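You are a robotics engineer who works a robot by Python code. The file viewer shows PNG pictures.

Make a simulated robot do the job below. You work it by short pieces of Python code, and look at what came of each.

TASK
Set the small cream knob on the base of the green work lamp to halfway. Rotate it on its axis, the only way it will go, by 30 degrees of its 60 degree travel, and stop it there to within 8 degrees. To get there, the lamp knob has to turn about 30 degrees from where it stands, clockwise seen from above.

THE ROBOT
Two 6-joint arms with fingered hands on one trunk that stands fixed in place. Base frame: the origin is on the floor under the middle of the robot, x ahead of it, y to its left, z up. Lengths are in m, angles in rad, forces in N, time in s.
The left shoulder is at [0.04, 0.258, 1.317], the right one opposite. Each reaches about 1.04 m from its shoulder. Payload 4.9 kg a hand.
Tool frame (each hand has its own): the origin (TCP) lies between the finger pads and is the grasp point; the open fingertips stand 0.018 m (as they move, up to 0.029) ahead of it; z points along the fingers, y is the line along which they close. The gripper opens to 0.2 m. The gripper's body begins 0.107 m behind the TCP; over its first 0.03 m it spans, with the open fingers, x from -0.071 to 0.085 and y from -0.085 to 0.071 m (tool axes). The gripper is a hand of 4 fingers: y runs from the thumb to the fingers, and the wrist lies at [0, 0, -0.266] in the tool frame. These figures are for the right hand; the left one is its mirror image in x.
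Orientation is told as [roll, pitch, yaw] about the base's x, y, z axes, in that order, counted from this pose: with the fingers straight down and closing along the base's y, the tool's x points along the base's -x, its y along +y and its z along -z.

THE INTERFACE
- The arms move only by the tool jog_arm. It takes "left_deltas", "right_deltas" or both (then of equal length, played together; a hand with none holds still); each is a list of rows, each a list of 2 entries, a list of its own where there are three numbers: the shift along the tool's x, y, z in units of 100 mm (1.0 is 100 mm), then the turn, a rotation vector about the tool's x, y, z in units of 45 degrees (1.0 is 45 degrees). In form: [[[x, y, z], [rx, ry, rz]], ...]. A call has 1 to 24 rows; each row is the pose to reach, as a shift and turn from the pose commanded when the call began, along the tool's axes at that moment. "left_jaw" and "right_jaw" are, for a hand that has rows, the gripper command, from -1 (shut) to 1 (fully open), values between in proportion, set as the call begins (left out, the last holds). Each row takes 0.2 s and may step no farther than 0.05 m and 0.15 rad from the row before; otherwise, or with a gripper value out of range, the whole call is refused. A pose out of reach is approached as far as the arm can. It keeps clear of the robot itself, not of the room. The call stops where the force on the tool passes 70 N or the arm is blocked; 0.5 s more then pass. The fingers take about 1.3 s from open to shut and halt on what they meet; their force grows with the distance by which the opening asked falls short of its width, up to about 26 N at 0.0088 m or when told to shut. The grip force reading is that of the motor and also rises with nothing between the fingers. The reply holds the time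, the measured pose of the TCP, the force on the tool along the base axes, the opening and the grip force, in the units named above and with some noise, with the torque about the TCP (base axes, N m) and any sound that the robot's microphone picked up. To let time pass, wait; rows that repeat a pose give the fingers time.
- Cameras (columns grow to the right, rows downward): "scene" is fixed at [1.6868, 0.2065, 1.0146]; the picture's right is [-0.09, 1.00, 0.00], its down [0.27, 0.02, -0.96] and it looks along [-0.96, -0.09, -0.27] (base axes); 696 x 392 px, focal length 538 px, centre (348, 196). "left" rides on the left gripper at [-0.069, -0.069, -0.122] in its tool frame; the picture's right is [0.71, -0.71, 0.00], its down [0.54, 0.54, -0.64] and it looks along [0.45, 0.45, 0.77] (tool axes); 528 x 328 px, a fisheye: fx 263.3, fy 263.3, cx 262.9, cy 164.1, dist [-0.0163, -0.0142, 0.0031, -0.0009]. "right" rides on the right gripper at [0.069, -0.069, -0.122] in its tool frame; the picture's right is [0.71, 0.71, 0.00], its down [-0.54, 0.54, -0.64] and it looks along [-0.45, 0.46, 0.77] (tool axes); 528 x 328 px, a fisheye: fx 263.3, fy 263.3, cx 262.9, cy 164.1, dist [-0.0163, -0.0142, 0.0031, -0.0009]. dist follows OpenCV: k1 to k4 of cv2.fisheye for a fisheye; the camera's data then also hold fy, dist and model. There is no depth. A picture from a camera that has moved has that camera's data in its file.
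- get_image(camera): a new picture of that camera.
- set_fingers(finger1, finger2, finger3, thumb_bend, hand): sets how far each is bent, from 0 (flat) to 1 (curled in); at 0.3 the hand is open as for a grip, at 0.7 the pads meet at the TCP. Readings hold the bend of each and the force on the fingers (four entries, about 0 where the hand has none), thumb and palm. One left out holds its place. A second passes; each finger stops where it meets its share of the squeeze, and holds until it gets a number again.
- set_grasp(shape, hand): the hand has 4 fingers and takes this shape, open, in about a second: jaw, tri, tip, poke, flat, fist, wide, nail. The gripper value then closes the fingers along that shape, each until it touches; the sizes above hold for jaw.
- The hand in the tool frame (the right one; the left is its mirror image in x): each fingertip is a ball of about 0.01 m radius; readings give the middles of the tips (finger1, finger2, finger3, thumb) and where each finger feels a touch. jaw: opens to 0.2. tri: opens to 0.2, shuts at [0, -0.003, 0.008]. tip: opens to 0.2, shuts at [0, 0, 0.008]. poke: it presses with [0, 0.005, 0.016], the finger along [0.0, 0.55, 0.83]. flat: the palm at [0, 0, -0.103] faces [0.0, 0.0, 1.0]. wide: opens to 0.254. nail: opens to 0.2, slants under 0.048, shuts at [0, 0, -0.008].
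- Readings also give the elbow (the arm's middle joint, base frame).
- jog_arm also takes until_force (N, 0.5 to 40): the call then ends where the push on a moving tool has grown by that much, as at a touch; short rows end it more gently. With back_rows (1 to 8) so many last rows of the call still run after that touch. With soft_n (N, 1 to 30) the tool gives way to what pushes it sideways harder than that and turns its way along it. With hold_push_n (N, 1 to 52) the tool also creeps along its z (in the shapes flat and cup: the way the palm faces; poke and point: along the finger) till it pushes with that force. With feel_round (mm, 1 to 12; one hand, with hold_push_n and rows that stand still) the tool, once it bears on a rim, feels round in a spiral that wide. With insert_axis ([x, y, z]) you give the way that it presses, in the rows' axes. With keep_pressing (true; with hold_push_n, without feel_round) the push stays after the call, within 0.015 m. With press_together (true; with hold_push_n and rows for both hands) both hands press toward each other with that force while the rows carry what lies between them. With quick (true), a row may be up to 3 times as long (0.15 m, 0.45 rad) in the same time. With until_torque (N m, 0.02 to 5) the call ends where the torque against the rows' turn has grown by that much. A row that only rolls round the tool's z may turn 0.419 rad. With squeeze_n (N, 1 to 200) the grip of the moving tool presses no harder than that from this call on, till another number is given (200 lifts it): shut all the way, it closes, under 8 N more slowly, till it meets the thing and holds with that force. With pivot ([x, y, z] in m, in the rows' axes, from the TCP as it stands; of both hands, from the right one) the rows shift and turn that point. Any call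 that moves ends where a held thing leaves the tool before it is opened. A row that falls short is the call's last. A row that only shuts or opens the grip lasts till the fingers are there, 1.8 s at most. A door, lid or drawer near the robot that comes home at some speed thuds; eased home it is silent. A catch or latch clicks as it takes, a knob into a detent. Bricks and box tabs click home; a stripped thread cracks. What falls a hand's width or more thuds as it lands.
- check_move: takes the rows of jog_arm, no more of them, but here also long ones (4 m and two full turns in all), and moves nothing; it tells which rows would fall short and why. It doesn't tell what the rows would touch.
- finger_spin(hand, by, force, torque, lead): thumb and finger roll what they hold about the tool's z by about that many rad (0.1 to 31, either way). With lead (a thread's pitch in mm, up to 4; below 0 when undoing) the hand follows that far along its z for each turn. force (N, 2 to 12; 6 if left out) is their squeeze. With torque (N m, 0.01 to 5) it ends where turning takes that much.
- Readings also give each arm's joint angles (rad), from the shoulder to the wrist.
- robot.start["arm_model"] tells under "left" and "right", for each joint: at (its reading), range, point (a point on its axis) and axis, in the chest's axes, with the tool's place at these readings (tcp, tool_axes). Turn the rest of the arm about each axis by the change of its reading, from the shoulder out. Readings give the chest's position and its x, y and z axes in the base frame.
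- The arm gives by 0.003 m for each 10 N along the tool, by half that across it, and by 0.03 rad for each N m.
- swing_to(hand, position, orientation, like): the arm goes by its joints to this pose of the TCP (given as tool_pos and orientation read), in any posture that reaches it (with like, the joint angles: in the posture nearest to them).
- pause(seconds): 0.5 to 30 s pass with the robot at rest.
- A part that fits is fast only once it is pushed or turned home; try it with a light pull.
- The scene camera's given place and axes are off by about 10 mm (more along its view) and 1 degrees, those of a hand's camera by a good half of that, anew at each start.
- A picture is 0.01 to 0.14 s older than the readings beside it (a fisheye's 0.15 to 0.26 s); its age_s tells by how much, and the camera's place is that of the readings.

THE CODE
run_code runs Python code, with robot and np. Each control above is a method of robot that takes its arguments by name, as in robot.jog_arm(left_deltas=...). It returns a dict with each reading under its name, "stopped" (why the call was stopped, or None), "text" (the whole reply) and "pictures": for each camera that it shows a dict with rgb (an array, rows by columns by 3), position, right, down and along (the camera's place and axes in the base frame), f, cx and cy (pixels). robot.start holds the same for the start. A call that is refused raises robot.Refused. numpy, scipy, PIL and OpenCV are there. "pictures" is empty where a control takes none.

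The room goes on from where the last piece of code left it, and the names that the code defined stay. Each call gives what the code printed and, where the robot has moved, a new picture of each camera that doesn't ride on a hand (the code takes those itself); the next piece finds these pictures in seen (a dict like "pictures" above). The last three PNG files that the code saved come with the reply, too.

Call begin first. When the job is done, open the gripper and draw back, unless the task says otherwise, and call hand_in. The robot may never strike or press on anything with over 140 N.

Request:
begin()

```text
The code runs in /workdir/runs/start0.
t: 0.0
left_tool_pos: [0.602, 0.3921, 0.8975]
left_orientation: [0.001, -0.002, 0.172]
left_ft_force: [0.9, 0.2, 0.8]
left_wrist_torque: [-0.02, 0.0, 0.01]
left_gripper_width: 0.1996
left_grip_force: 0.1
left_shape: jaw
left_bend: [0.3, 0.3, 0.3, 0.3]
left_finger forces: [0.1, 0.0, 0.1, 0.0, 0.0, 0.1]
left_fingertips: [[-0.1103, 0.0001, 0.0087], [0.0006, 0.1099, 0.0082], [0.1096, -0.0002, 0.0079], [0.0005, -0.1102, 0.0082]]
left_joint angles: [0.473, 0.33, 0.0, 1.546, 2.3, 2.723, -2.576]
left_elbow: [0.2308, 0.3801, 1.0202]
right_tool_pos: [0.6332, -0.182, 0.8838]
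right_orientation: [-0.001, -0.001, 0.17]
right_ft_force: [0.2, -0.3, -0.6]
right_wrist_torque: [-0.01, 0.0, 0.03]
right_gripper_width: 0.2001
right_grip_force: 0.0
right_shape: jaw
right_bend: [0.3, 0.3, 0.3, 0.3]
right_finger forces: [0.0, 0.1, 0.1, 0.0, 0.0, 0.0]
right_fingertips: [[0.1088, 0.0004, 0.0085], [-0.0002, 0.1088, 0.008], [-0.1091, 0.0005, 0.0078], [-0.0002, -0.1105, 0.0083]]
right_joint angles: [0.536, -0.169, 0.0, 1.45, 1.89, 2.635, 0.328]
right_elbow: [0.2547, -0.1944, 1.0163]
chest position: [-0.0005, 0.0003, 1.3158]
chest axes: [[1.0, 0.0, 0.0], [0.0, 1.0, 0.0], [0.0, 0.0, 1.0]]
at 0 s; pictures: scene
```

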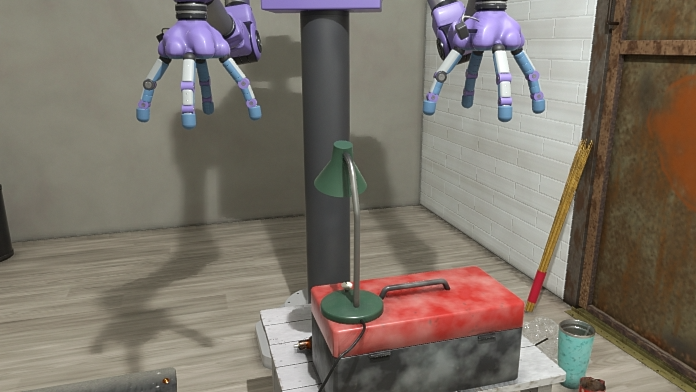

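```python
from PIL import Image
import cv2
def save(p,name,scale=1,crop=None):
    im=Image.fromarray(p['rgb'])
    if crop: im=im.crop(crop)
    if scale!=1: im=im.resize((int(im.width*scale),int(im.height*scale)),Image.LANCZOS)
    im.save(name)
print(robot.start.keys())
s=robot.start['pictures']['scene']
save(s,'s.png',5,(290,230,430,340))
for c in ['left','right']:
    r=robot.get_image(c)
    p=r['pictures'][c]
    print({k:v for k,v in p.items() if k!='rgb'})
    save(p,c+'.png',2)
print(robot.start['arm_model'])
```

```text
dict_keys(['stopped', 'text', 't', 'left_tool_pos', 'left_orientation', 'left_ft_force', 'left_wrist_torque', 'left_gripper_width', 'left_grip_force', 'left_shape', 'left_bend', 'left_finger forces', 'left_fingertips', 'left_joint angles', 'left_elbow', 'right_tool_pos', 'right_orientation', 'right_ft_force', 'right_wrist_torque', 'right_gripper_width', 'right_grip_force', 'right_shape', 'right_bend', 'right_finger forces', 'right_fingertips', 'right_joint angles', 'right_elbow', 'chest position', 'chest axes', 'pictures', 'arm_model'])
Traceback (most recent call last):
  File "code1", line 13, in <module>
    r=robot.get_image(c)
TypeError: Robot.__getattr__.<locals>.call() takes 0 positional arguments but 1 was given
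at 0 s; pictures: s.png
```

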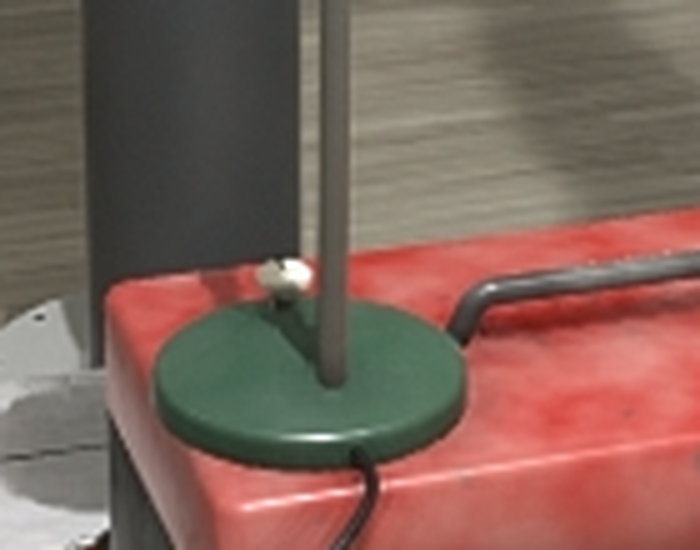

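```python
P0={}
for c in ['left','right']:
    r=robot.get_image(camera=c)
    p=r['pictures'][c]
    P0[c]=p
    print({k:v for k,v in p.items() if k!='rgb'})
    save(p,c+'.png',2)
print({k:v for k,v in s.items() if k!='rgb'})
print(robot.start['arm_model'])
save(s,'s.png',3,(250,120,450,390))
```

```text
{'position': array([0.683 , 0.3369, 1.0189]), 'right': array([-0.5761, -0.8174, -0.0011]), 'down': array([-0.6269,  0.441 ,  0.6423]), 'along': array([-0.5244,  0.3707, -0.7665]), 'f': 263.3, 'cx': 262.9, 'cy': 164.1, 'fy': 263.3, 'dist': array([-0.0163, -0.0142,  0.0031, -0.0009]), 'model': 'fisheye', 'age_s': 0.22}
{'position': array([ 0.5762, -0.2609,  1.0064]), 'right': array([-8.180e-01,  5.752e-01,  1.000e-04]), 'down': array([0.4397, 0.6252, 0.6448]), 'along': array([ 0.3708,  0.5276, -0.7643]), 'f': 263.3, 'cx': 262.9, 'cy': 164.1, 'fy': 263.3, 'dist': array([-0.0163, -0.0142,  0.0031, -0.0009]), 'model': 'fisheye', 'age_s': 0.234}
{'position': array([1.6868, 0.2065, 1.0146]), 'right': array([-0.0908,  0.9959,  0.    ]), 'down': array([ 0.2654,  0.0242, -0.9638]), 'along': array([-0.9599, -0.0876, -0.2665]), 'f': 538.5, 'cx': 348.0, 'cy': 196.0, 'age_s': 0.039}
{'left': {'at': [0.47368, 0.33057, 0.0, 1.54566, 2.29965, 2.72219, -2.57628], 'range': [[-1.15192, 2.96706], [-0.40143, 2.56563], [0.0, 0.0], [0.03491, 2.51327], [-2.86234, 2.86234], [-2.86234, 2.86234], [-3.00197, 3.00197]], 'point': [[0.04, 0.1817, 0.0], [0.04, 0.2581, 0.0], [0.0883, 0.2944, -0.0942], [0.2302, 0.3792, -0.2992], [0.3582, 0.3909, -0.2718], [0.6018, 0.3931, -0.1541], [0.6018, 0.3931, -0.2091]], 'axis': [[0.0, -1.0, 0.0], [0.8899, 0.0, 0.4561], [0.0, 0.0, 0.0], [0.148, -0.9459, -0.2888], [-0.9005, -0.0082, -0.4348], [-0.7999, 0.3318, 0.5001], [-0.0001, 0.0, 1.0]], 'slides': [False, False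, False, False, False, False, False], 'tcp': [0.6018, 0.3931, -0.4198], 'tool_axes': [[-0.9852, -0.1713, -0.0001], [-0.1713, 0.9852, 0.0], [0.0001, 0.0, -1.0]]}, 'right': {'at': [0.53669, -0.1693, 0.0, 1.45089, 1.89019, 2.63492, 0.32865], 'range': [[-1.15192, 2.96706], [-0.40143, 2.56563], [0.0, 0.0], [0.03491, 2.51327], [-2.86234, 2.86234], [-2.86234, 2.86234], [-3.00197, 3.00197]], 'point': [[0.04, -0.1817, 0.0], [0.04, -0.2581, 0.0], [0.0964, -0.2392, -0.0948], [0.2562, -0.1952, -0.2994], [0.3855, -0.1872, -0.2772], [0.6327, -0.1817, -0.1673], [0.6327, -0.1817, -0.2223]], 'axis': [[0.0, -1.0, 0.0], [-0.8594, 0.0, -0.5112], [0.0, 0.0, 0.0], [0.0861, -0.9857, -0.1448], [0.9136, 0.0202, 0.4062], [0.7603, 0.4157, -0.4992], [0.0008, 0.001, -1.0]], 'slides': [False, False, False, False, False, False, False], 'tcp': [0.6329, -0.1815, -0.433], 'tool_axes': [[-0.9853, -0.1706, -0.0009], [-0.1706, 0.9853, 0.0008], [0.0008, 0.001, -1.0]]}}
at 0 s; pictures: left.png, right.png, s.png
```

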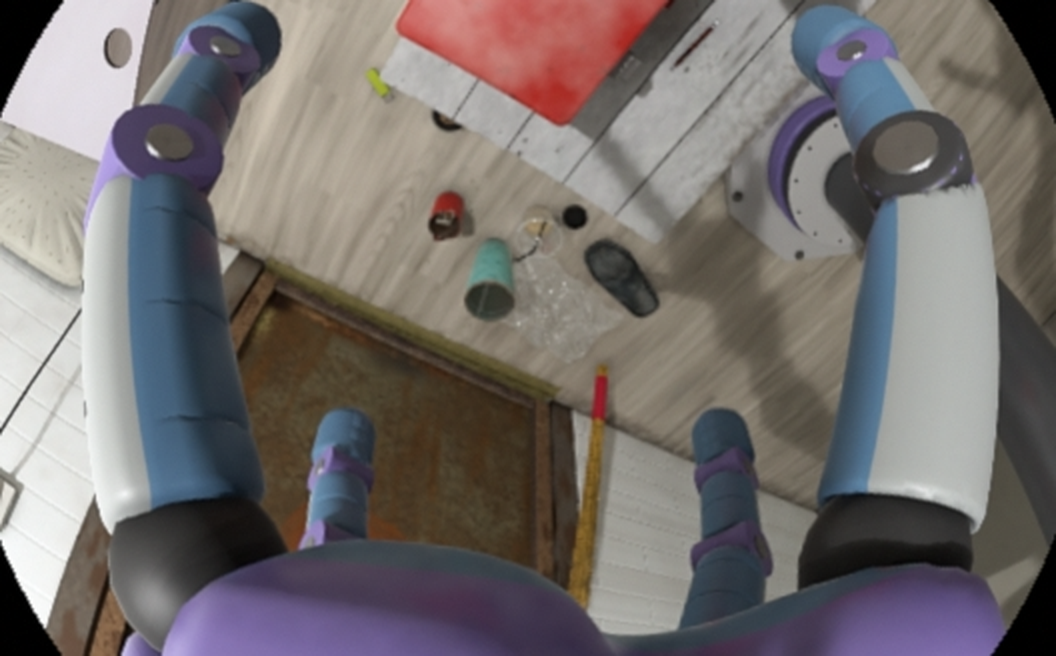

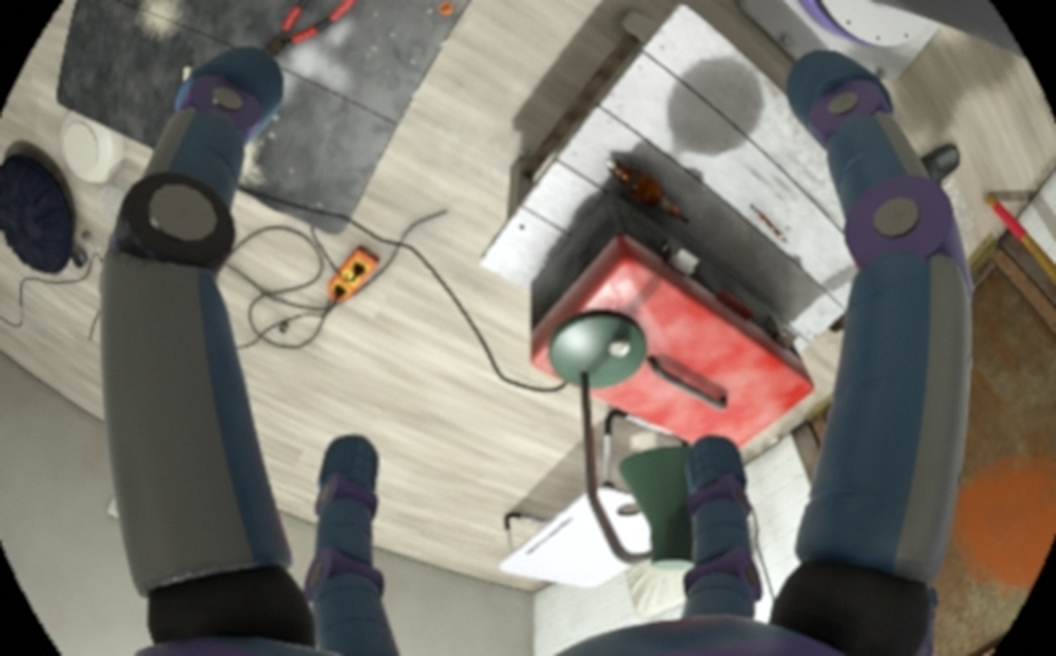

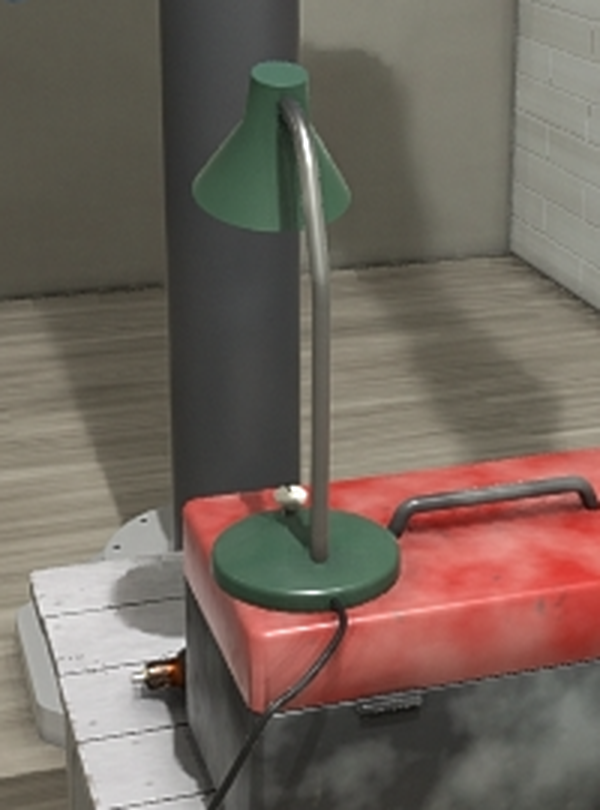

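```python
from scipy.spatial.transform import Rotation as Rot
def ray(p,u,v):
    if p.get('model')=='fisheye':
        K=np.array([[p['f'],0,p['cx']],[0,p['fy'],p['cy']],[0,0,1]])
        x=(u-p['cx'])/p['f']; y=(v-p['cy'])/p['fy']
        rd=np.hypot(x,y); th=rd; k=p['dist']
        for i in range(20):
            th=rd/(1+k[0]*th**2+k[1]*th**4+k[2]*th**6+k[3]*th**8)
        d=np.array([np.sin(th)*x/max(rd,1e-9),np.sin(th)*y/max(rd,1e-9),np.cos(th)])
    else:
        d=np.array([(u-p['cx'])/p['f'],(v-p['cy'])/p['f'],1])
    w=d[0]*np.array(p['right'])+d[1]*np.array(p['down'])+d[2]*np.array(p['along'])
    return np.array(p['position']),w/np.linalg.norm(w)
def proj(p,X):
    X=np.atleast_2d(X)-np.array(p['position'])
    x=X@p['right'];y=X@p['down'];z=X@p['along']
    if p.get('model')=='fisheye':
        r=np.hypot(x,y); th=np.arctan2(r,z);k=p['dist']
        rd=th*(1+k[0]*th**2+k[1]*th**4+k[2]*th**6+k[3]*th**8)
        return np.c_[p['cx']+p['f']*rd*x/r,p['cy']+p['fy']*rd*y/r]
    return np.c_[p['cx']+p['f']*x/z,p['cy']+p['f']*y/z]
def tri(rays):
    A=np.zeros((3,3));b=np.zeros(3)
    for o,d in rays:
        M=np.eye(3)-np.outer(d,d);A+=M;b+=M@o
    X=np.linalg.solve(A,b)
    return X,[float(np.linalg.norm(np.cross(X-o,d))) for o,d in rays]
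def onz(p,u,v,z):
    o,d=ray(p,u,v); return o+d*(z-o[2])/d[2]
pr=P0['right']
print('knob',tri([ray(s,347,285),ray(pr,309.5,174)]))
print('stem foot',tri([ray(s,356.3,306.5),ray(pr,292.5,187)]))
print('shade top',tri([ray(s,343,144.5),ray(pr,336.5,282)]))
print('base centre',tri([ray(s,352,305),ray(pr,299,175)]))
save(pr,'r.png',6,(255,130,385,300))
```

```text
knob (array([0.71963355, 0.12018803, 0.5685243 ]), [0.004975921919210899, 0.004975921919210831])
stem foot (array([0.77899005, 0.14426573, 0.55450988]), [0.006484091501003576, 0.006484091501003713])
shade top (array([0.69896377, 0.10839589, 0.84240046]), [0.0030045157754122294, 0.003004515775412176])
base centre (array([0.75093377, 0.13249886, 0.54153185]), [0.0046343157146145715, 0.004634315714614475])
at 0 s; pictures: r.png
```

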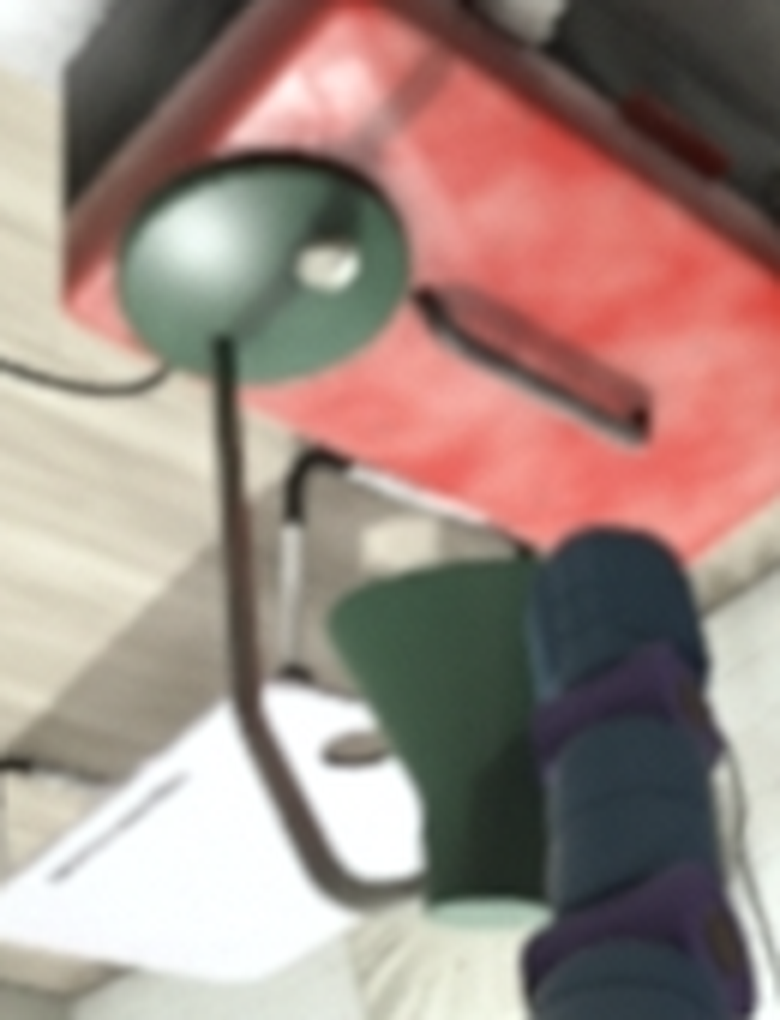

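```python
np.set_printoptions(precision=4,suppress=True,linewidth=150)
AM=robot.start['arm_model']; CH=np.array([0,0,1.3163])
R0=np.diag([-1.,1,-1])
def rpy2R(o): return Rot.from_euler('xyz',o).as_matrix()@R0
def R2rpy(R): return Rot.from_matrix(R@R0.T).as_euler('xyz')
def fk(q,side='left',pts=False):
    m=AM[side]; R=np.eye(3); t=np.zeros(3); P=[]
    for i in range(7):
        a=np.array(m['axis'][i]); p=np.array(m['point'][i]); P.append(R@p+t+CH)
        if np.linalg.norm(a)<.5: continue
        Ri=Rot.from_rotvec(a/np.linalg.norm(a)*(q[i]-m['at'][i])).as_matrix()
        t=R@(p-Ri@p)+t; R=R@Ri
    pos=R@np.array(m['tcp'])+t+CH; Rt=R@np.array(m['tool_axes']).T
    return (pos,Rt,np.array(P)) if pts else (pos,Rt)
from scipy.optimize import least_squares
def ik(pos,R,q0,side='left'):
    rg=np.array(AM[side]['range']); idx=[0,1,3,4,5,6]
    def f(x):
        q=np.zeros(7);q[idx]=x
        p,Rt=fk(q,side)
        return np.r_[p-pos,0.3*Rot.from_matrix(Rt@R.T).as_rotvec()]
    x0=np.clip(np.array(q0)[idx],rg[idx,0]+1e-3,rg[idx,1]-1e-3)
    r=least_squares(f,x0,bounds=(rg[idx,0],rg[idx,1]))
    q=np.zeros(7);q[idx]=r.x
    return q,np.linalg.norm(r.fun)
def toolR(alpha,psi,roll):
    # alpha: tilt from straight down towards heading psi; roll about tool z (deg)
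    return Rot.from_euler('z',psi,degrees=True).as_matrix()@Rot.from_euler('y',-alpha,degrees=True).as_matrix()@R0@Rot.from_euler('z',roll,degrees=True).as_matrix()
print(fk(robot.start['left_joint angles']))
def show(r,side='left'):
    print('t',r['t'],'stopped',r['stopped'])
    for k in ['tool_pos','orientation','ft_force','wrist_torque','gripper_width','grip_force','bend','finger forces','fingertips','joint angles']:
        print(' ',k,np.array(r[side+'_'+k]).round(4).tolist())
r=robot.set_grasp(shape='tip',hand='left'); show(r)
sc=robot.get_image(camera='scene')['pictures']['scene']; save(sc,'a.png',4,(390,0,590,150))
r=robot.jog_arm(left_deltas=[[[0,0,0],[0,0,0]]]*5,left_jaw=-0.6); show(r)
save(robot.get_image(camera='left')['pictures']['left'],'left.png',2)
```

```text
(array([0.6015, 0.3925, 0.8962]), array([[-0.9852, -0.1715, -0.0005],
       [-0.1715,  0.9852, -0.0014],
       [ 0.0008, -0.0013, -1.    ]]))
t 0.9 stopped None
  tool_pos [0.6021, 0.392, 0.8975]
  orientation [0.001, -0.002, 0.172]
  ft_force [0.2, 0.2, -0.5]
  wrist_torque [0.01, 0.02, 0.02]
  gripper_width 0.1997
  grip_force 0.0
  bend [0.0, 0.3, 0.0, 0.3]
  finger forces [0.0, 0.0, 0.1, 0.1, 0.0, 0.0]
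  fingertips [[-0.1425, 0.0003, -0.0105], [0.0006, 0.1099, 0.0082], [0.1422, -0.0007, -0.011], [0.0005, -0.1102, 0.0082]]
  joint angles [0.473, 0.33, 0.0, 1.546, 2.3, 2.723, -2.576]
t 4.8 stopped None
  tool_pos [0.602, 0.3921, 0.8975]
  orientation [0.001, -0.002, 0.172]
  ft_force [0.2, 0.5, -0.2]
  wrist_torque [0.0, -0.01, -0.02]
  gripper_width 0.0394
  grip_force 0.1
  bend [0.0, 0.62, 0.0, 0.62]
  finger forces [0.0, 0.0, 0.1, 0.0, 0.1, 0.0]
  fingertips [[-0.1437, 0.0003, -0.0105], [0.0005, 0.03, 0.0079], [0.1443, 0.0012, -0.0113], [-0.0001, -0.0304, 0.0081]]
  joint angles [0.473, 0.33, 0.0, 1.546, 2.3, 2.723, -2.576]
at 5 s; pictures: scene, a.png, left.png
```

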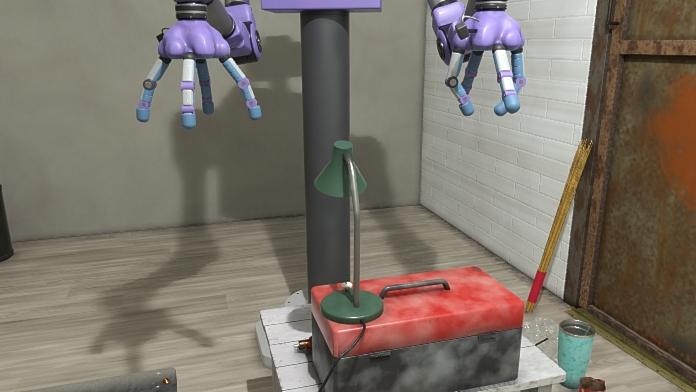

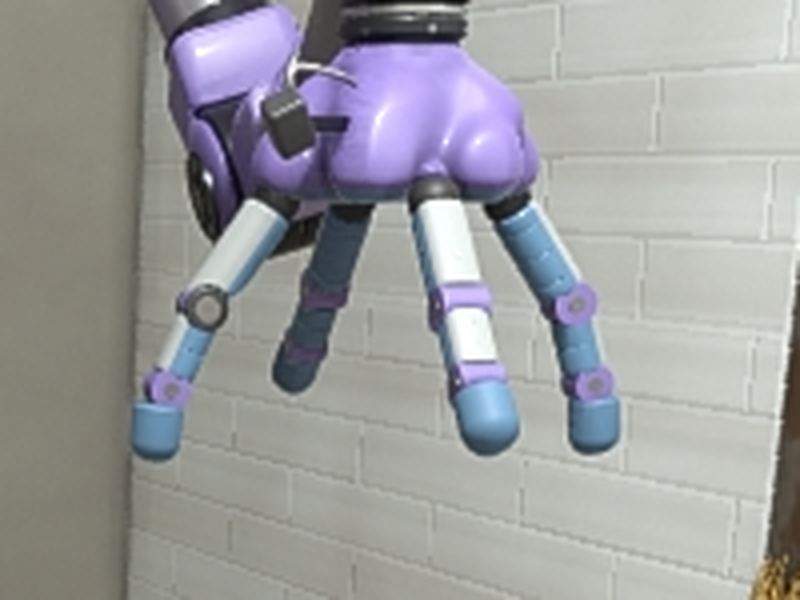

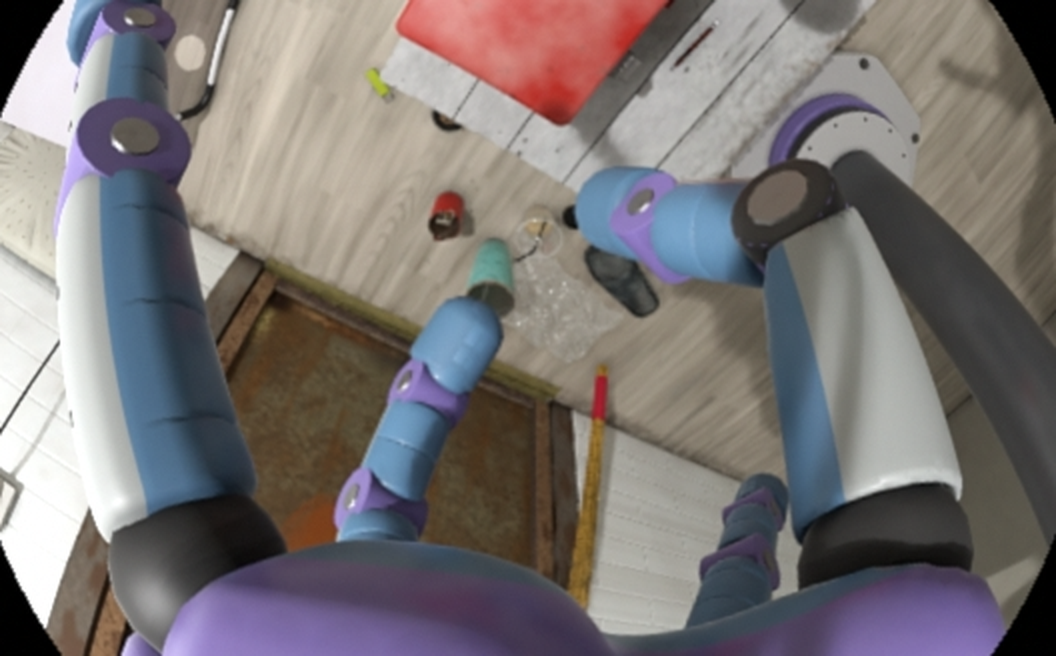

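```python
r=robot.set_fingers(hand='left',finger1=0.0,finger2=0.55,finger3=0.0,thumb_bend=0.55); show(r)
for b in [0.45,0.8,1.0]:
    r=robot.set_fingers(hand='left',finger1=b); print(b,np.array(r['left_fingertips']).round(4).tolist(),r['left_bend'],r['left_finger forces'])
r=robot.pause(seconds=0.5)
r=robot.set_fingers(hand='left',finger3=1.0); show(r)
r=robot.pause(seconds=0.5); show(r)
sc=robot.get_image(camera='scene')['pictures']['scene']; save(sc,'a.png',4,(390,0,590,150))
save(robot.get_image(camera='left')['pictures']['left'],'left.png',2)
K=np.array([0.72,0.12,0.568])
q0=np.array(r['left_joint angles'])
rng=np.random.default_rng(0)
def allik(pos,R,n=25):
    rg=np.array(AM['left']['range']); S=[]
    for i in range(n):
        q=np.r_[0.6,0.0,0,0.5,rng.uniform(-2.8,2.8,3)]
        q,e=ik(pos,R,q)
        if e<1e-4 and not any(np.abs(q-x).max()<0.02 for x in S): S.append(q)
    return S
for a in [30,40,50,60]:
    for psi in [-40,-25,-10,5,20]:
        print(a,psi,[x.round(2).tolist() for x in allik(K,toolR(a,psi,180),8)])
```

```text
t 6.1 stopped None
  tool_pos [0.602, 0.3921, 0.8975]
  orientation [0.001, -0.002, 0.172]
  ft_force [-0.6, -0.4, 0.2]
  wrist_torque [-0.01, -0.02, -0.01]
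  gripper_width 0.1467
  grip_force 0.1
  bend [0.0, 0.55, 0.0, 0.55]
  finger forces [0.0, 0.0, 0.0, 0.0, 0.0, 0.1]
  fingertips [[-0.1523, 0.0, -0.0194], [-0.0002, 0.0475, 0.0076], [0.1528, -0.0006, -0.0191], [-0.0003, -0.0469, 0.0089]]
  joint angles [0.473, 0.33, 0.0, 1.546, 2.3, 2.723, -2.576]
0.45 [[-0.115, 0.0001, 0.0062], [-0.0002, 0.0475, 0.0076], [0.1409, 0.0, -0.0109], [-0.0003, -0.0469, 0.0089]] [0.26, 0.55, 0.0, 0.55] [0.1, 0.1, 0.0, 0.0, 0.1, 0.1]
0.8 [[-0.0644, -0.0004, 0.016], [-0.0002, 0.0475, 0.0076], [0.1391, 0.0004, -0.0099], [-0.0003, -0.0469, 0.0089]] [0.47, 0.55, 0.09, 0.55] [0.0, 0.0, 0.0, 0.0, 0.0, 0.0]
1.0 [[-0.0103, -0.0003, -0.0018], [-0.0002, 0.0475, 0.0076], [0.1391, 0.0004, -0.0099], [-0.0003, -0.0469, 0.0089]] [0.73, 0.55, 0.09, 0.55] [0.1, 0.0, 0.0, 0.0, 0.0, 0.0]
t 11.8 stopped None
  tool_pos [0.602, 0.3921, 0.8975]
  orientation [0.001, -0.002, 0.172]
  ft_force [0.3, 0.5, -0.4]
  wrist_torque [0.04, 0.01, -0.04]
  gripper_width 0.0676
  grip_force 0.1
  bend [0.99, 0.55, 0.37, 0.55]
  finger forces [0.0, 0.1, 0.0, 0.0, 0.0, 0.0]
  fingertips [[0.0258, -0.0001, -0.0538], [-0.0002, 0.0475, 0.0076], [0.0909, 0.0, 0.0117], [-0.0003, -0.0469, 0.0089]]
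  joint angles [0.473, 0.33, 0.0, 1.546, 2.3, 2.723, -2.576]
t 12.3 stopped None
  tool_pos [0.602, 0.3921, 0.8975]
  orientation [0.001, -0.002, 0.172]
  ft_force [-0.5, -0.3, 0.5]
  wrist_torque [0.04, 0.03, -0.01]
  gripper_width 0.0701
  grip_force 0.2
  bend [1.0, 0.55, 0.47, 0.56]
  finger forces [0.0, 0.0, 0.0, 0.0, 0.1, 0.0]
  fingertips [[0.0264, 0.0004, -0.058], [-0.0002, 0.0475, 0.0076], [0.0653, 0.0, 0.0132], [-0.0003, -0.0469, 0.0089]]
  joint angles [0.473, 0.33, 0.0, 1.546, 2.3, 2.723, -2.576]
30 -40 []
30 -25 [[0.6, -0.11, 0.0, 0.43, 0.36, -0.65, -1.94]]
30 -10 [[0.56, -0.16, 0.0, 0.49, 0.02, -0.62, -1.44]]
30 5 [[0.6, -0.2, 0.0, 0.4, 2.49, 0.62, 1.93], [0.6, -0.2, 0.0, 0.4, -0.33, -0.62, -0.89]]
30 20 []
40 -40 []
40 -25 [[0.48, -0.09, 0.0, 0.55, 0.59, -0.5, -2.23], [0.48, -0.09, 0.0, 0.55, -2.81, 0.5, 0.66]]
40 -10 [[0.44, -0.15, 0.0, 0.61, 0.01, -0.41, -1.55]]
40 5 [[0.48, -0.21, 0.0, 0.53, -0.62, -0.45, -0.74], [0.48, -0.21, 0.0, 0.52, 2.29, 0.45, 2.18]]
40 20 []
50 -40 []
50 -25 [[0.45, -0.07, 0.0, 0.51, -2.13, 0.34, 0.09], [0.45, -0.07, 0.0, 0.51, 1.19, -0.34, -2.88]]
50 -10 [[0.39, -0.14, 0.0, 0.58, 0.09, -0.13, -1.78]]
50 5 [[0.44, -0.21, 0.0, 0.47, 1.59, 0.3, 2.93], [0.44, -0.21, 0.0, 0.47, -1.39, -0.3, -0.06]]
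50 20 []
60 -40 []
60 -25 []
60 -10 [[0.45, -0.13, 0.0, 0.35, -0.25, 0.27, -1.62]]
60 5 []
60 20 []
at 12 s; pictures: scene, a.png, left.png
```

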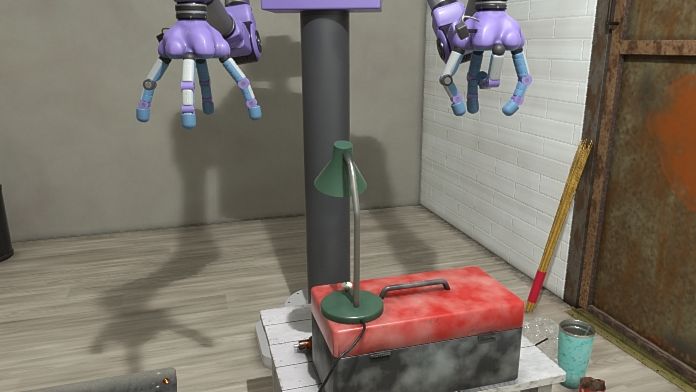

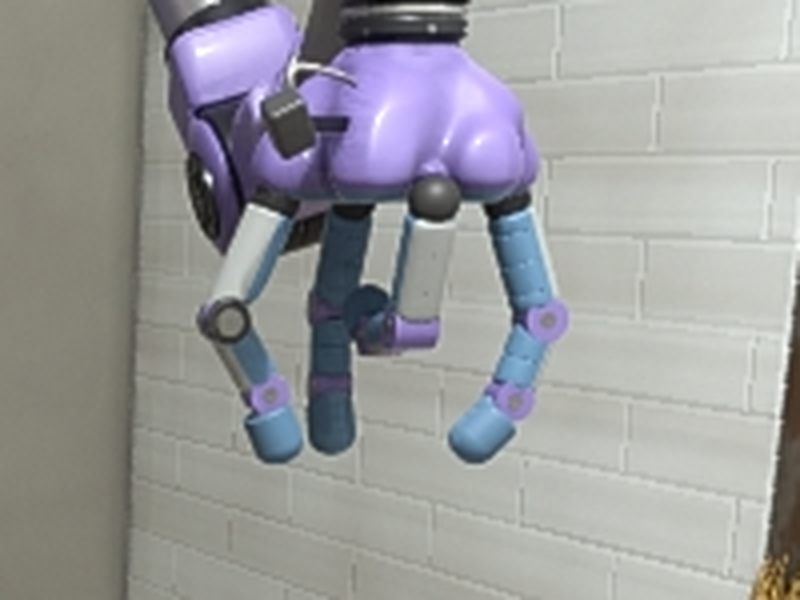

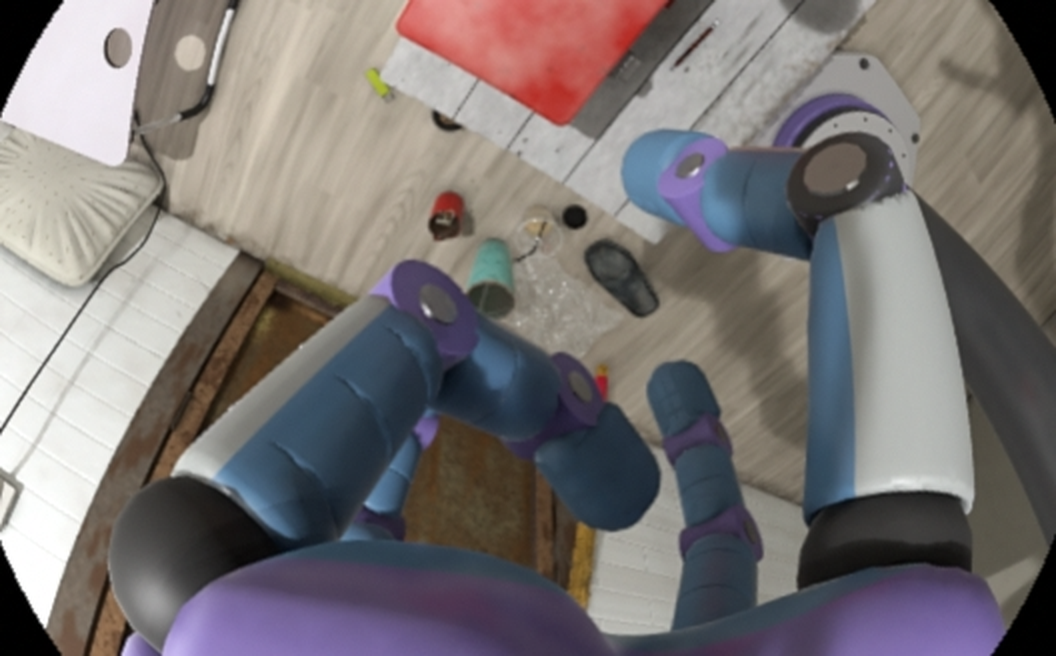

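```python
r=robot.pause(seconds=0.5); show(r)
r=robot.set_grasp(shape='jaw',hand='left'); 
r=robot.pause(seconds=1.5); show(r)
q0=np.array(r['left_joint angles'])
T1=np.array([0.60,0.36,0.76]); R1=toolR(40,0,180)
S=allik(T1,R1); print([x.round(2).tolist() for x in S])
for q1 in S:
    print('to',q1.round(2))
    for u in np.linspace(0,1,9):
        p,R,P=fk(q0+(q1-q0)*u,pts=True); print('  ',p.round(3),R[:,2].round(2),P[3].round(2))
```

```text
t 12.8 stopped None
  tool_pos [0.602, 0.3921, 0.8975]
  orientation [0.001, -0.002, 0.172]
  ft_force [0.3, 0.1, -0.3]
  wrist_torque [-0.02, 0.0, -0.01]
  gripper_width 0.07
  grip_force 0.1
  bend [1.0, 0.55, 0.57, 0.56]
  finger forces [0.0, 0.1, 0.1, 0.0, 0.0, 0.1]
  fingertips [[0.0264, 0.0004, -0.058], [-0.0002, 0.0475, 0.0076], [0.0417, -0.0004, 0.0088], [-0.0003, -0.0469, 0.0089]]
  joint angles [0.473, 0.33, 0.0, 1.546, 2.3, 2.723, -2.576]
t 15.2 stopped None
  tool_pos [0.602, 0.3921, 0.8975]
  orientation [0.001, -0.002, 0.172]
  ft_force [-0.5, -0.6, 0.9]
  wrist_torque [0.0, 0.02, -0.01]
  gripper_width 0.1999
  grip_force 0.0
  bend [0.3, 0.3, 0.3, 0.3]
  finger forces [0.0, 0.0, 0.0, 0.1, 0.0, 0.1]
  fingertips [[-0.1092, 0.0007, 0.0081], [-0.0002, 0.1087, 0.0079], [0.1096, 0.0002, 0.0077], [0.0005, -0.11, 0.0086]]
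  joint angles [0.473, 0.33, 0.0, 1.546, 2.3, 2.723, -2.576]
[[-0.12, 0.32, 0.0, 1.79, 0.57, -1.12, -1.18]]
to [-0.12  0.32  0.    1.79  0.57 -1.12 -1.18]
   [0.602 0.392 0.896] [-0. -0. -1.] [0.23 0.38 1.02]
   [0.618 0.532 0.91 ] [ 0.12  0.54 -0.83] [0.21 0.38 1.  ]
   [0.642 0.614 0.992] [ 0.28  0.86 -0.42] [0.18 0.38 0.99]
   [0.678 0.612 1.089] [0.49 0.87 0.05] [0.16 0.38 0.98]
   [0.718 0.533 1.145] [0.72 0.59 0.36] [0.13 0.38 0.97]
   [0.747 0.422 1.121] [0.91 0.19 0.36] [0.11 0.38 0.97]
   [0.743 0.333 1.019] [ 0.99 -0.13  0.06] [0.08 0.38 0.96]
   [0.694 0.309 0.879] [ 0.9  -0.21 -0.39] [0.06 0.38 0.96]
   [0.6  0.36 0.76] [ 0.64  0.   -0.77] [0.03 0.38 0.96]
at 15 s; pictures: scene
```

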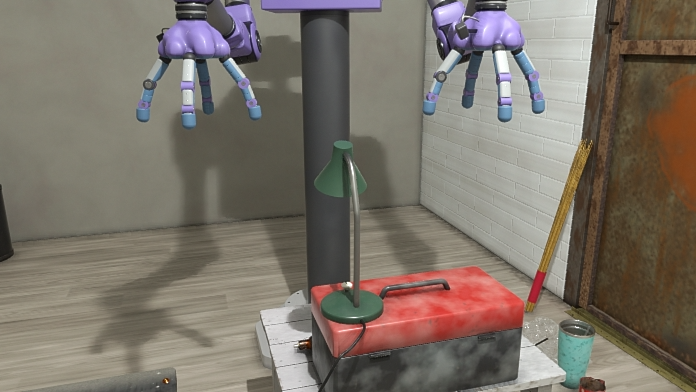

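```python
pl=P0['left']
print('white table hole',tri([ray(pl,59,24),ray(pr,314,255)]))
print('wall foot',onz(pl,135,130,0),onz(pl,275,197,0),onz(pl,80,105,0))
print('box corners',[onz(s,u,v,0.53).round(3) for u,v in [(312,287),(335,333),(523,300),(477,266)]])
print('box corners R',[onz(pr,u,v,0.53).round(3) for u,v in [(311,122),(268,178),(404,192)]])
print('box corners L',[onz(pl,u,v,0.53).round(3) for u,v in [(201,15),(280,60)]])
print('handle',tri([ray(s,386,289),ray(pr,326,182)]),tri([ray(s,445,282),ray(pr,362,203)]))
```

```text
white table hole (array([1.0437, 0.8641, 0.3265]), [1.9829750959216536e-05, 1.9829750959401545e-05])
wall foot [0.5319 1.2219 0.    ] [-0.2528  0.9139  0.    ] [0.8461 1.3674 0.    ]
box corners [array([0.661, 0.037, 0.53 ]), array([0.844, 0.107, 0.53 ]), array([0.682, 0.464, 0.53 ]), array([0.515, 0.397, 0.53 ])]
box corners R [array([0.656, 0.031, 0.53 ]), array([0.823, 0.112, 0.53 ]), array([0.529, 0.396, 0.53 ])]
box corners L [array([0.701, 0.462, 0.53 ]), array([0.541, 0.398, 0.53 ])]
handle (array([0.7032, 0.1915, 0.551 ]), [0.001294561987888296, 0.0012945619878882997]) (array([0.6539, 0.3152, 0.5539]), [0.004952895228094511, 0.004952895228094364])
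at 15 s; pictures: none, as the robot has not moved
```

```python
r=robot.swing_to(hand='left',position=T1.tolist(),orientation=R2rpy(R1).tolist(),like=S[0].tolist()); show(r)
V=[]
def look(name='left.png',scale=2):
    robot.pause(seconds=0.5)
    p=robot.get_image(camera='left')['pictures']['left']; V.append(p); save(p,name,scale); return p
p=look(); print(proj(p,K))
```

```text
t 22.7 stopped None
  tool_pos [0.5998, 0.3602, 0.7601]
  orientation [0.001, 0.7, 3.139]
  ft_force [0.4, -0.6, 0.0]
  wrist_torque [0.0, -0.01, 0.01]
  gripper_width 0.1999
  grip_force 0.0
  bend [0.3, 0.3, 0.3, 0.3]
  finger forces [0.0, 0.1, 0.0, 0.0, 0.0, 0.0]
  fingertips [[-0.1092, 0.0007, 0.0081], [-0.0002, 0.1087, 0.0079], [0.1096, 0.0002, 0.0077], [0.0005, -0.11, 0.0086]]
  joint angles [-0.12, 0.326, 0.0, 1.784, 0.576, -1.119, -1.189]
[[151.3033 143.8987]]
at 23 s; pictures: scene, left.png
```

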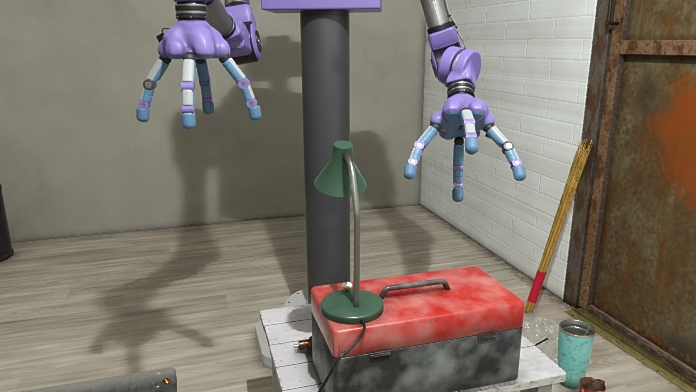

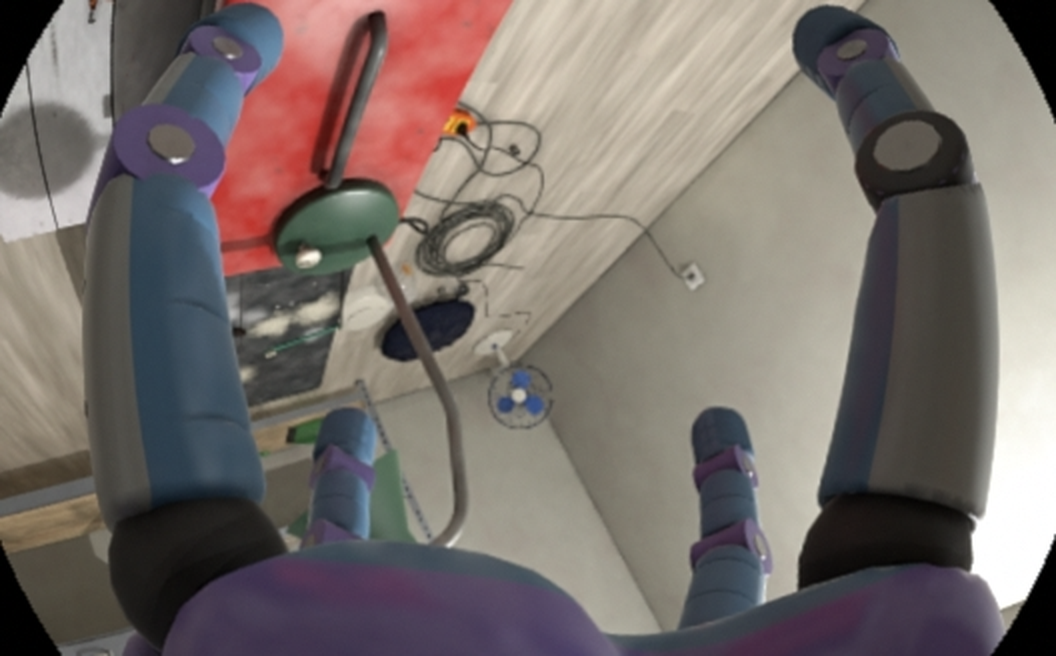

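```python
last=r
def cur(r=None):
    r=r or robot.get_image(camera='scene')
    return np.array(r['left_tool_pos']),rpy2R(r['left_orientation'])
def rows_to(p0,Ra,p1,Rb,step=0.02,astep=0.07,hold=0):
    d=Ra.T@(np.array(p1)-p0); w=Rot.from_matrix(Ra.T@Rb).as_rotvec()
    n=int(max(1,np.ceil(np.linalg.norm(d)/step),np.ceil(np.linalg.norm(w)/astep)))
    n=min(n,24-hold)
    rows=[[(d*(i+1)/n*10).tolist(),(w*(i+1)/n/(np.pi/4)).tolist()] for i in range(n)]
    return rows+[rows[-1]]*hold
def goto(p1,Rb,step=0.02,astep=0.07,hold=0,**kw):
    global last
    last=robot.pause(seconds=0.5)
    p0,Ra=cur(last)
    rows=rows_to(p0,Ra,p1,Rb,step,astep,hold)
    last=robot.jog_arm(left_deltas=rows,**kw)
    p,R=cur(last)
    print('goto: stopped',last['stopped'],'pos',p,'err mm',((p-p1)*1000).round(1),'ang err',np.degrees(Rot.from_matrix(R@Rb.T).magnitude()).round(2),'F',last['left_ft_force'],'q',last['left_joint angles'])
    return last
print(tri([ray(s,347,285),ray(pr,309.5,174),ray(V[0],154,128.5)]))
print(tri([ray(s,347,285),ray(V[0],154,128.5)]))
print(tri([ray(pr,309.5,174),ray(V[0],154,128.5)]))
goto(np.array([0.60,0.31,0.69]),toolR(50,-15,180))
p=look('v1.png')
goto(np.array([0.52,0.22,0.68]),toolR(50,5,180))
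p=look('v2.png')
```

```text
(array([0.7204, 0.1291, 0.5582]), [0.01449743957926434, 0.004864801075268797, 0.013528262500806581])
(array([0.7202, 0.1263, 0.5553]), [0.01366314085122378, 0.013663140851223877])
(array([0.7223, 0.1404, 0.5509]), [0.0023422584265770582, 0.002342258426577302])
goto: stopped None pos [0.5991 0.3098 0.6909] err mm [-0.9 -0.2  0.9] ang err 0.12 F [-0.2, -0.1, -0.2] q [-0.159, 0.26, 0.0, 1.571, 0.794, -0.681, -1.868]
goto: stopped None pos [0.5234 0.2217 0.68  ] err mm [3.4 1.7 0. ] ang err 0.7 F [0.0, -0.1, -0.3] q [-0.37, -0.155, 0.0, 1.744, -0.079, -0.583, -1.319]
at 28 s; pictures: scene, v1.png, v2.png
```

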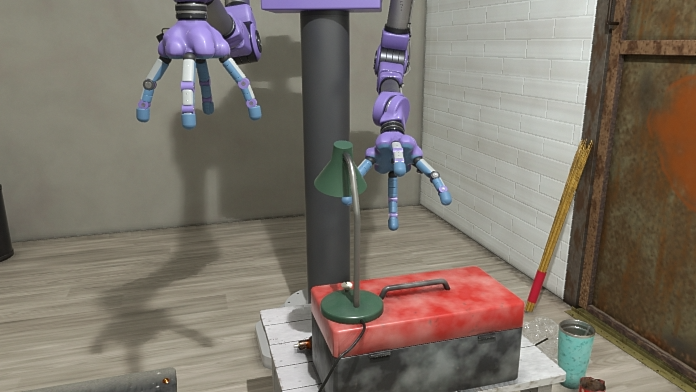

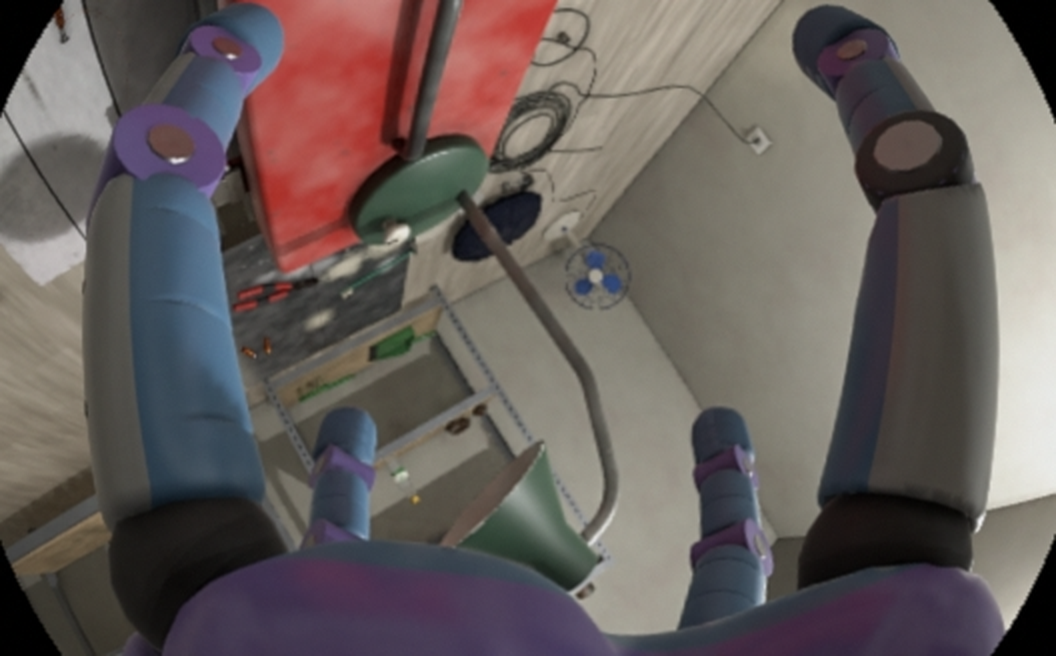

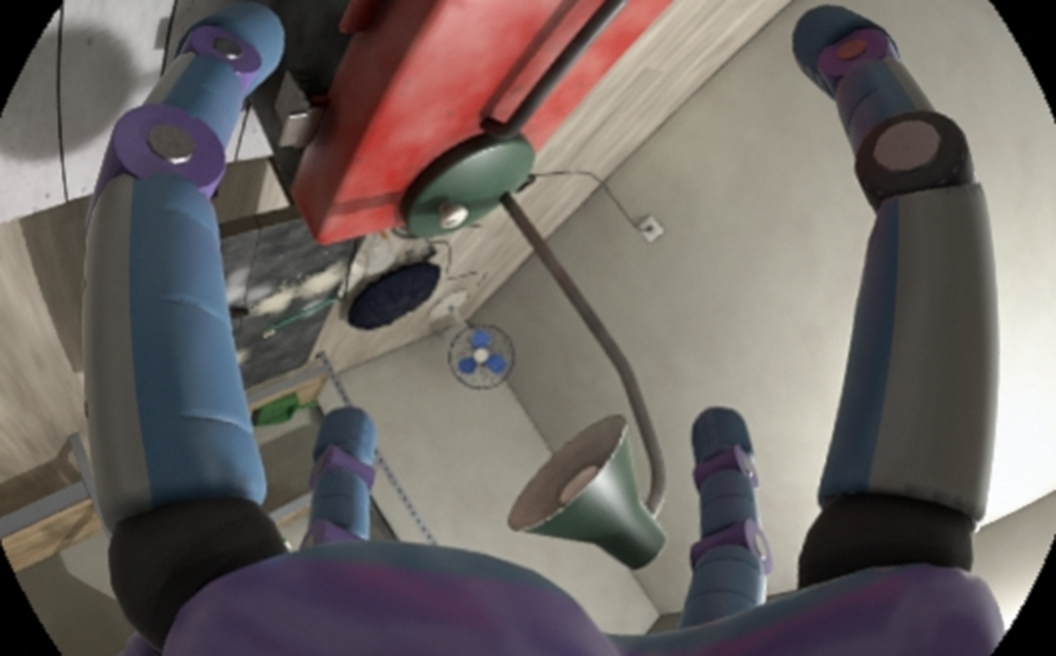

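```python
kn=[(154,128.5),(199,117),(227,108)]
print('knob',tri([ray(V[i],*kn[i]) for i in range(3)]))
print('knob+R',tri([ray(V[i],*kn[i]) for i in range(3)]+[ray(pr,309.5,174)]))
st=[(186.5,120),(232,98.5),(252.5,98)]
print('stem',tri([ray(V[i],*st[i]) for i in range(3)]))
print('fan',tri([ray(V[0],259.5,198),ray(V[1],298,138),ray(V[2],241,178)]))
print('socket',tri([ray(V[0],346.5,138),ray(V[1],378.5,69.5),ray(V[2],325.5,114)]))
ims=[]
for i in range(3):
    u,v=kn[i]; ims.append(np.array(Image.fromarray(V[i]['rgb']).crop((int(u)-20,int(v)-20,int(u)+20,int(v)+20)).resize((400,400),Image.BICUBIC)))
Image.fromarray(np.hstack(ims)).save('k.png')
save(V[2],'v2.png',6,(240,190,350,300))
```

```text
knob (array([0.7247, 0.1361, 0.5476]), [0.0016796863444275482, 0.0024960802849084817, 0.0008827270777887696])
knob+R (array([0.7223, 0.1391, 0.5504]), [0.0018829916423446166, 0.0016551995151193957, 0.003088534129865298, 0.0031122634771931323])
stem (array([0.7872, 0.159 , 0.538 ]), [0.0009556558073938883, 0.0025750225967518356, 0.0016468346845606272])
fan (array([ 2.5844, -0.9316,  0.3247]), [0.0014018614923197248, 0.0017325185581681408, 0.0007606580274577206])
socket (array([2.7382, 0.0543, 0.2953]), [0.0019831797511836126, 0.002626056973689464, 0.0010051893168781015])
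at 28 s; pictures: k.png, v2.png
```

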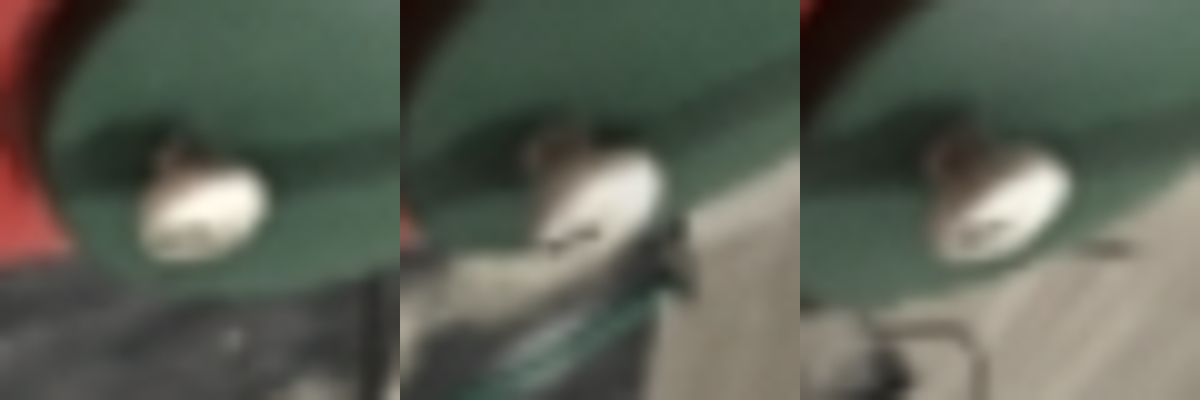

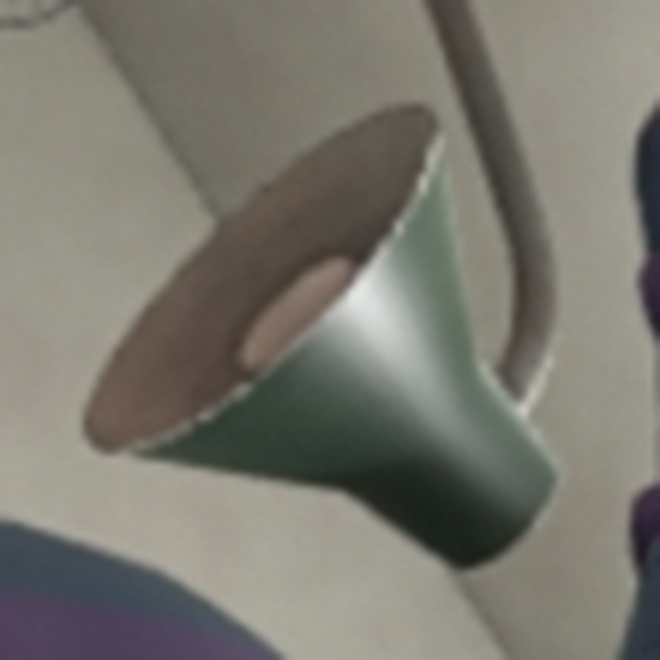

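```python
def circ(c,n,rad,N=200):
    n=np.array(n,float);n/=np.linalg.norm(n); a=np.cross(n,[0.3,1,0.1]);a/=np.linalg.norm(a);b=np.cross(n,a)
    t=np.linspace(0,2*np.pi,N); return np.array(c)+rad*(np.outer(np.cos(t),a)+np.outer(np.sin(t),b))
rim2=np.array([(420,103),(442,130),(400,230),(340,305),(250,385),(170,435),(105,452),(83,425),(120,340),(200,240),(300,160),(370,115)])/6+[240,190]-0.5
rim1=np.array([(541,441),(543,452),(505,497),(460,540),(443,540),(480,490),(520,455)])/2-0.5
def f(x):
    C=circ(x[:3],[x[3],x[4],1],x[5],1500); res=[]
    for p,pts in [(V[2],rim2),(V[1],rim1)]:
        U=proj(p,C); res+=[np.min(np.linalg.norm(U-q,axis=1)) for q in pts]
    return np.array(res)
o=least_squares(f,[0.67,0.12,0.74,0.3,0.1,0.05],diff_step=1e-3); print(o.x,o.fun.round(1))
SH=o.x; RIM=circ(SH[:3],[SH[3],SH[4],1],SH[5]); print(RIM.min(0),RIM.max(0),RIM[RIM[:,2].argmin()])
def overlay(p,curves,name,scale=3,crop=None):
    im=np.array(Image.fromarray(p['rgb']).resize((p['rgb'].shape[1]*scale,p['rgb'].shape[0]*scale),Image.BICUBIC))
    for C in curves:
        U=(proj(p,C)+0.5)*scale
        for u in U: cv2.circle(im,(int(u[0]),int(u[1])),1,(255,255,0),-1)
    if crop: im=im[crop[1]*scale:crop[3]*scale,crop[0]*scale:crop[2]*scale]
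    Image.fromarray(im).save(name)
K=np.array([0.7235,0.137,0.549])
B=circ([0.759,0.149,0.535],[0,0,1],0.056,100)
overlay(V[2],[RIM[::3],B,circ(K,[0,0,1],0.01,30)],'o2.png',4,(180,40,380,300))
overlay(V[1],[RIM[::3],B,circ(K,[0,0,1],0.01,30)],'o1.png',4,(150,40,350,300))
overlay(pr,[RIM[::3],B,circ(K,[0,0,1],0.01,30)],'or.png',4,(240,120,400,300))
```

```text
[0.688  0.1186 0.7458 0.2497 0.0842 0.0525] [0.2 0.2 0.1 0.3 0.2 0.2 0.2 0.  0.  0.7 0.1 0.3 0.9 0.7 0.7 0.4 0.9 0.5 0.7]
[0.6371 0.0663 0.7325] [0.7389 0.1709 0.7592] [0.736  0.135  0.7325]
at 28 s; pictures: o2.png, o1.png, or.png
```

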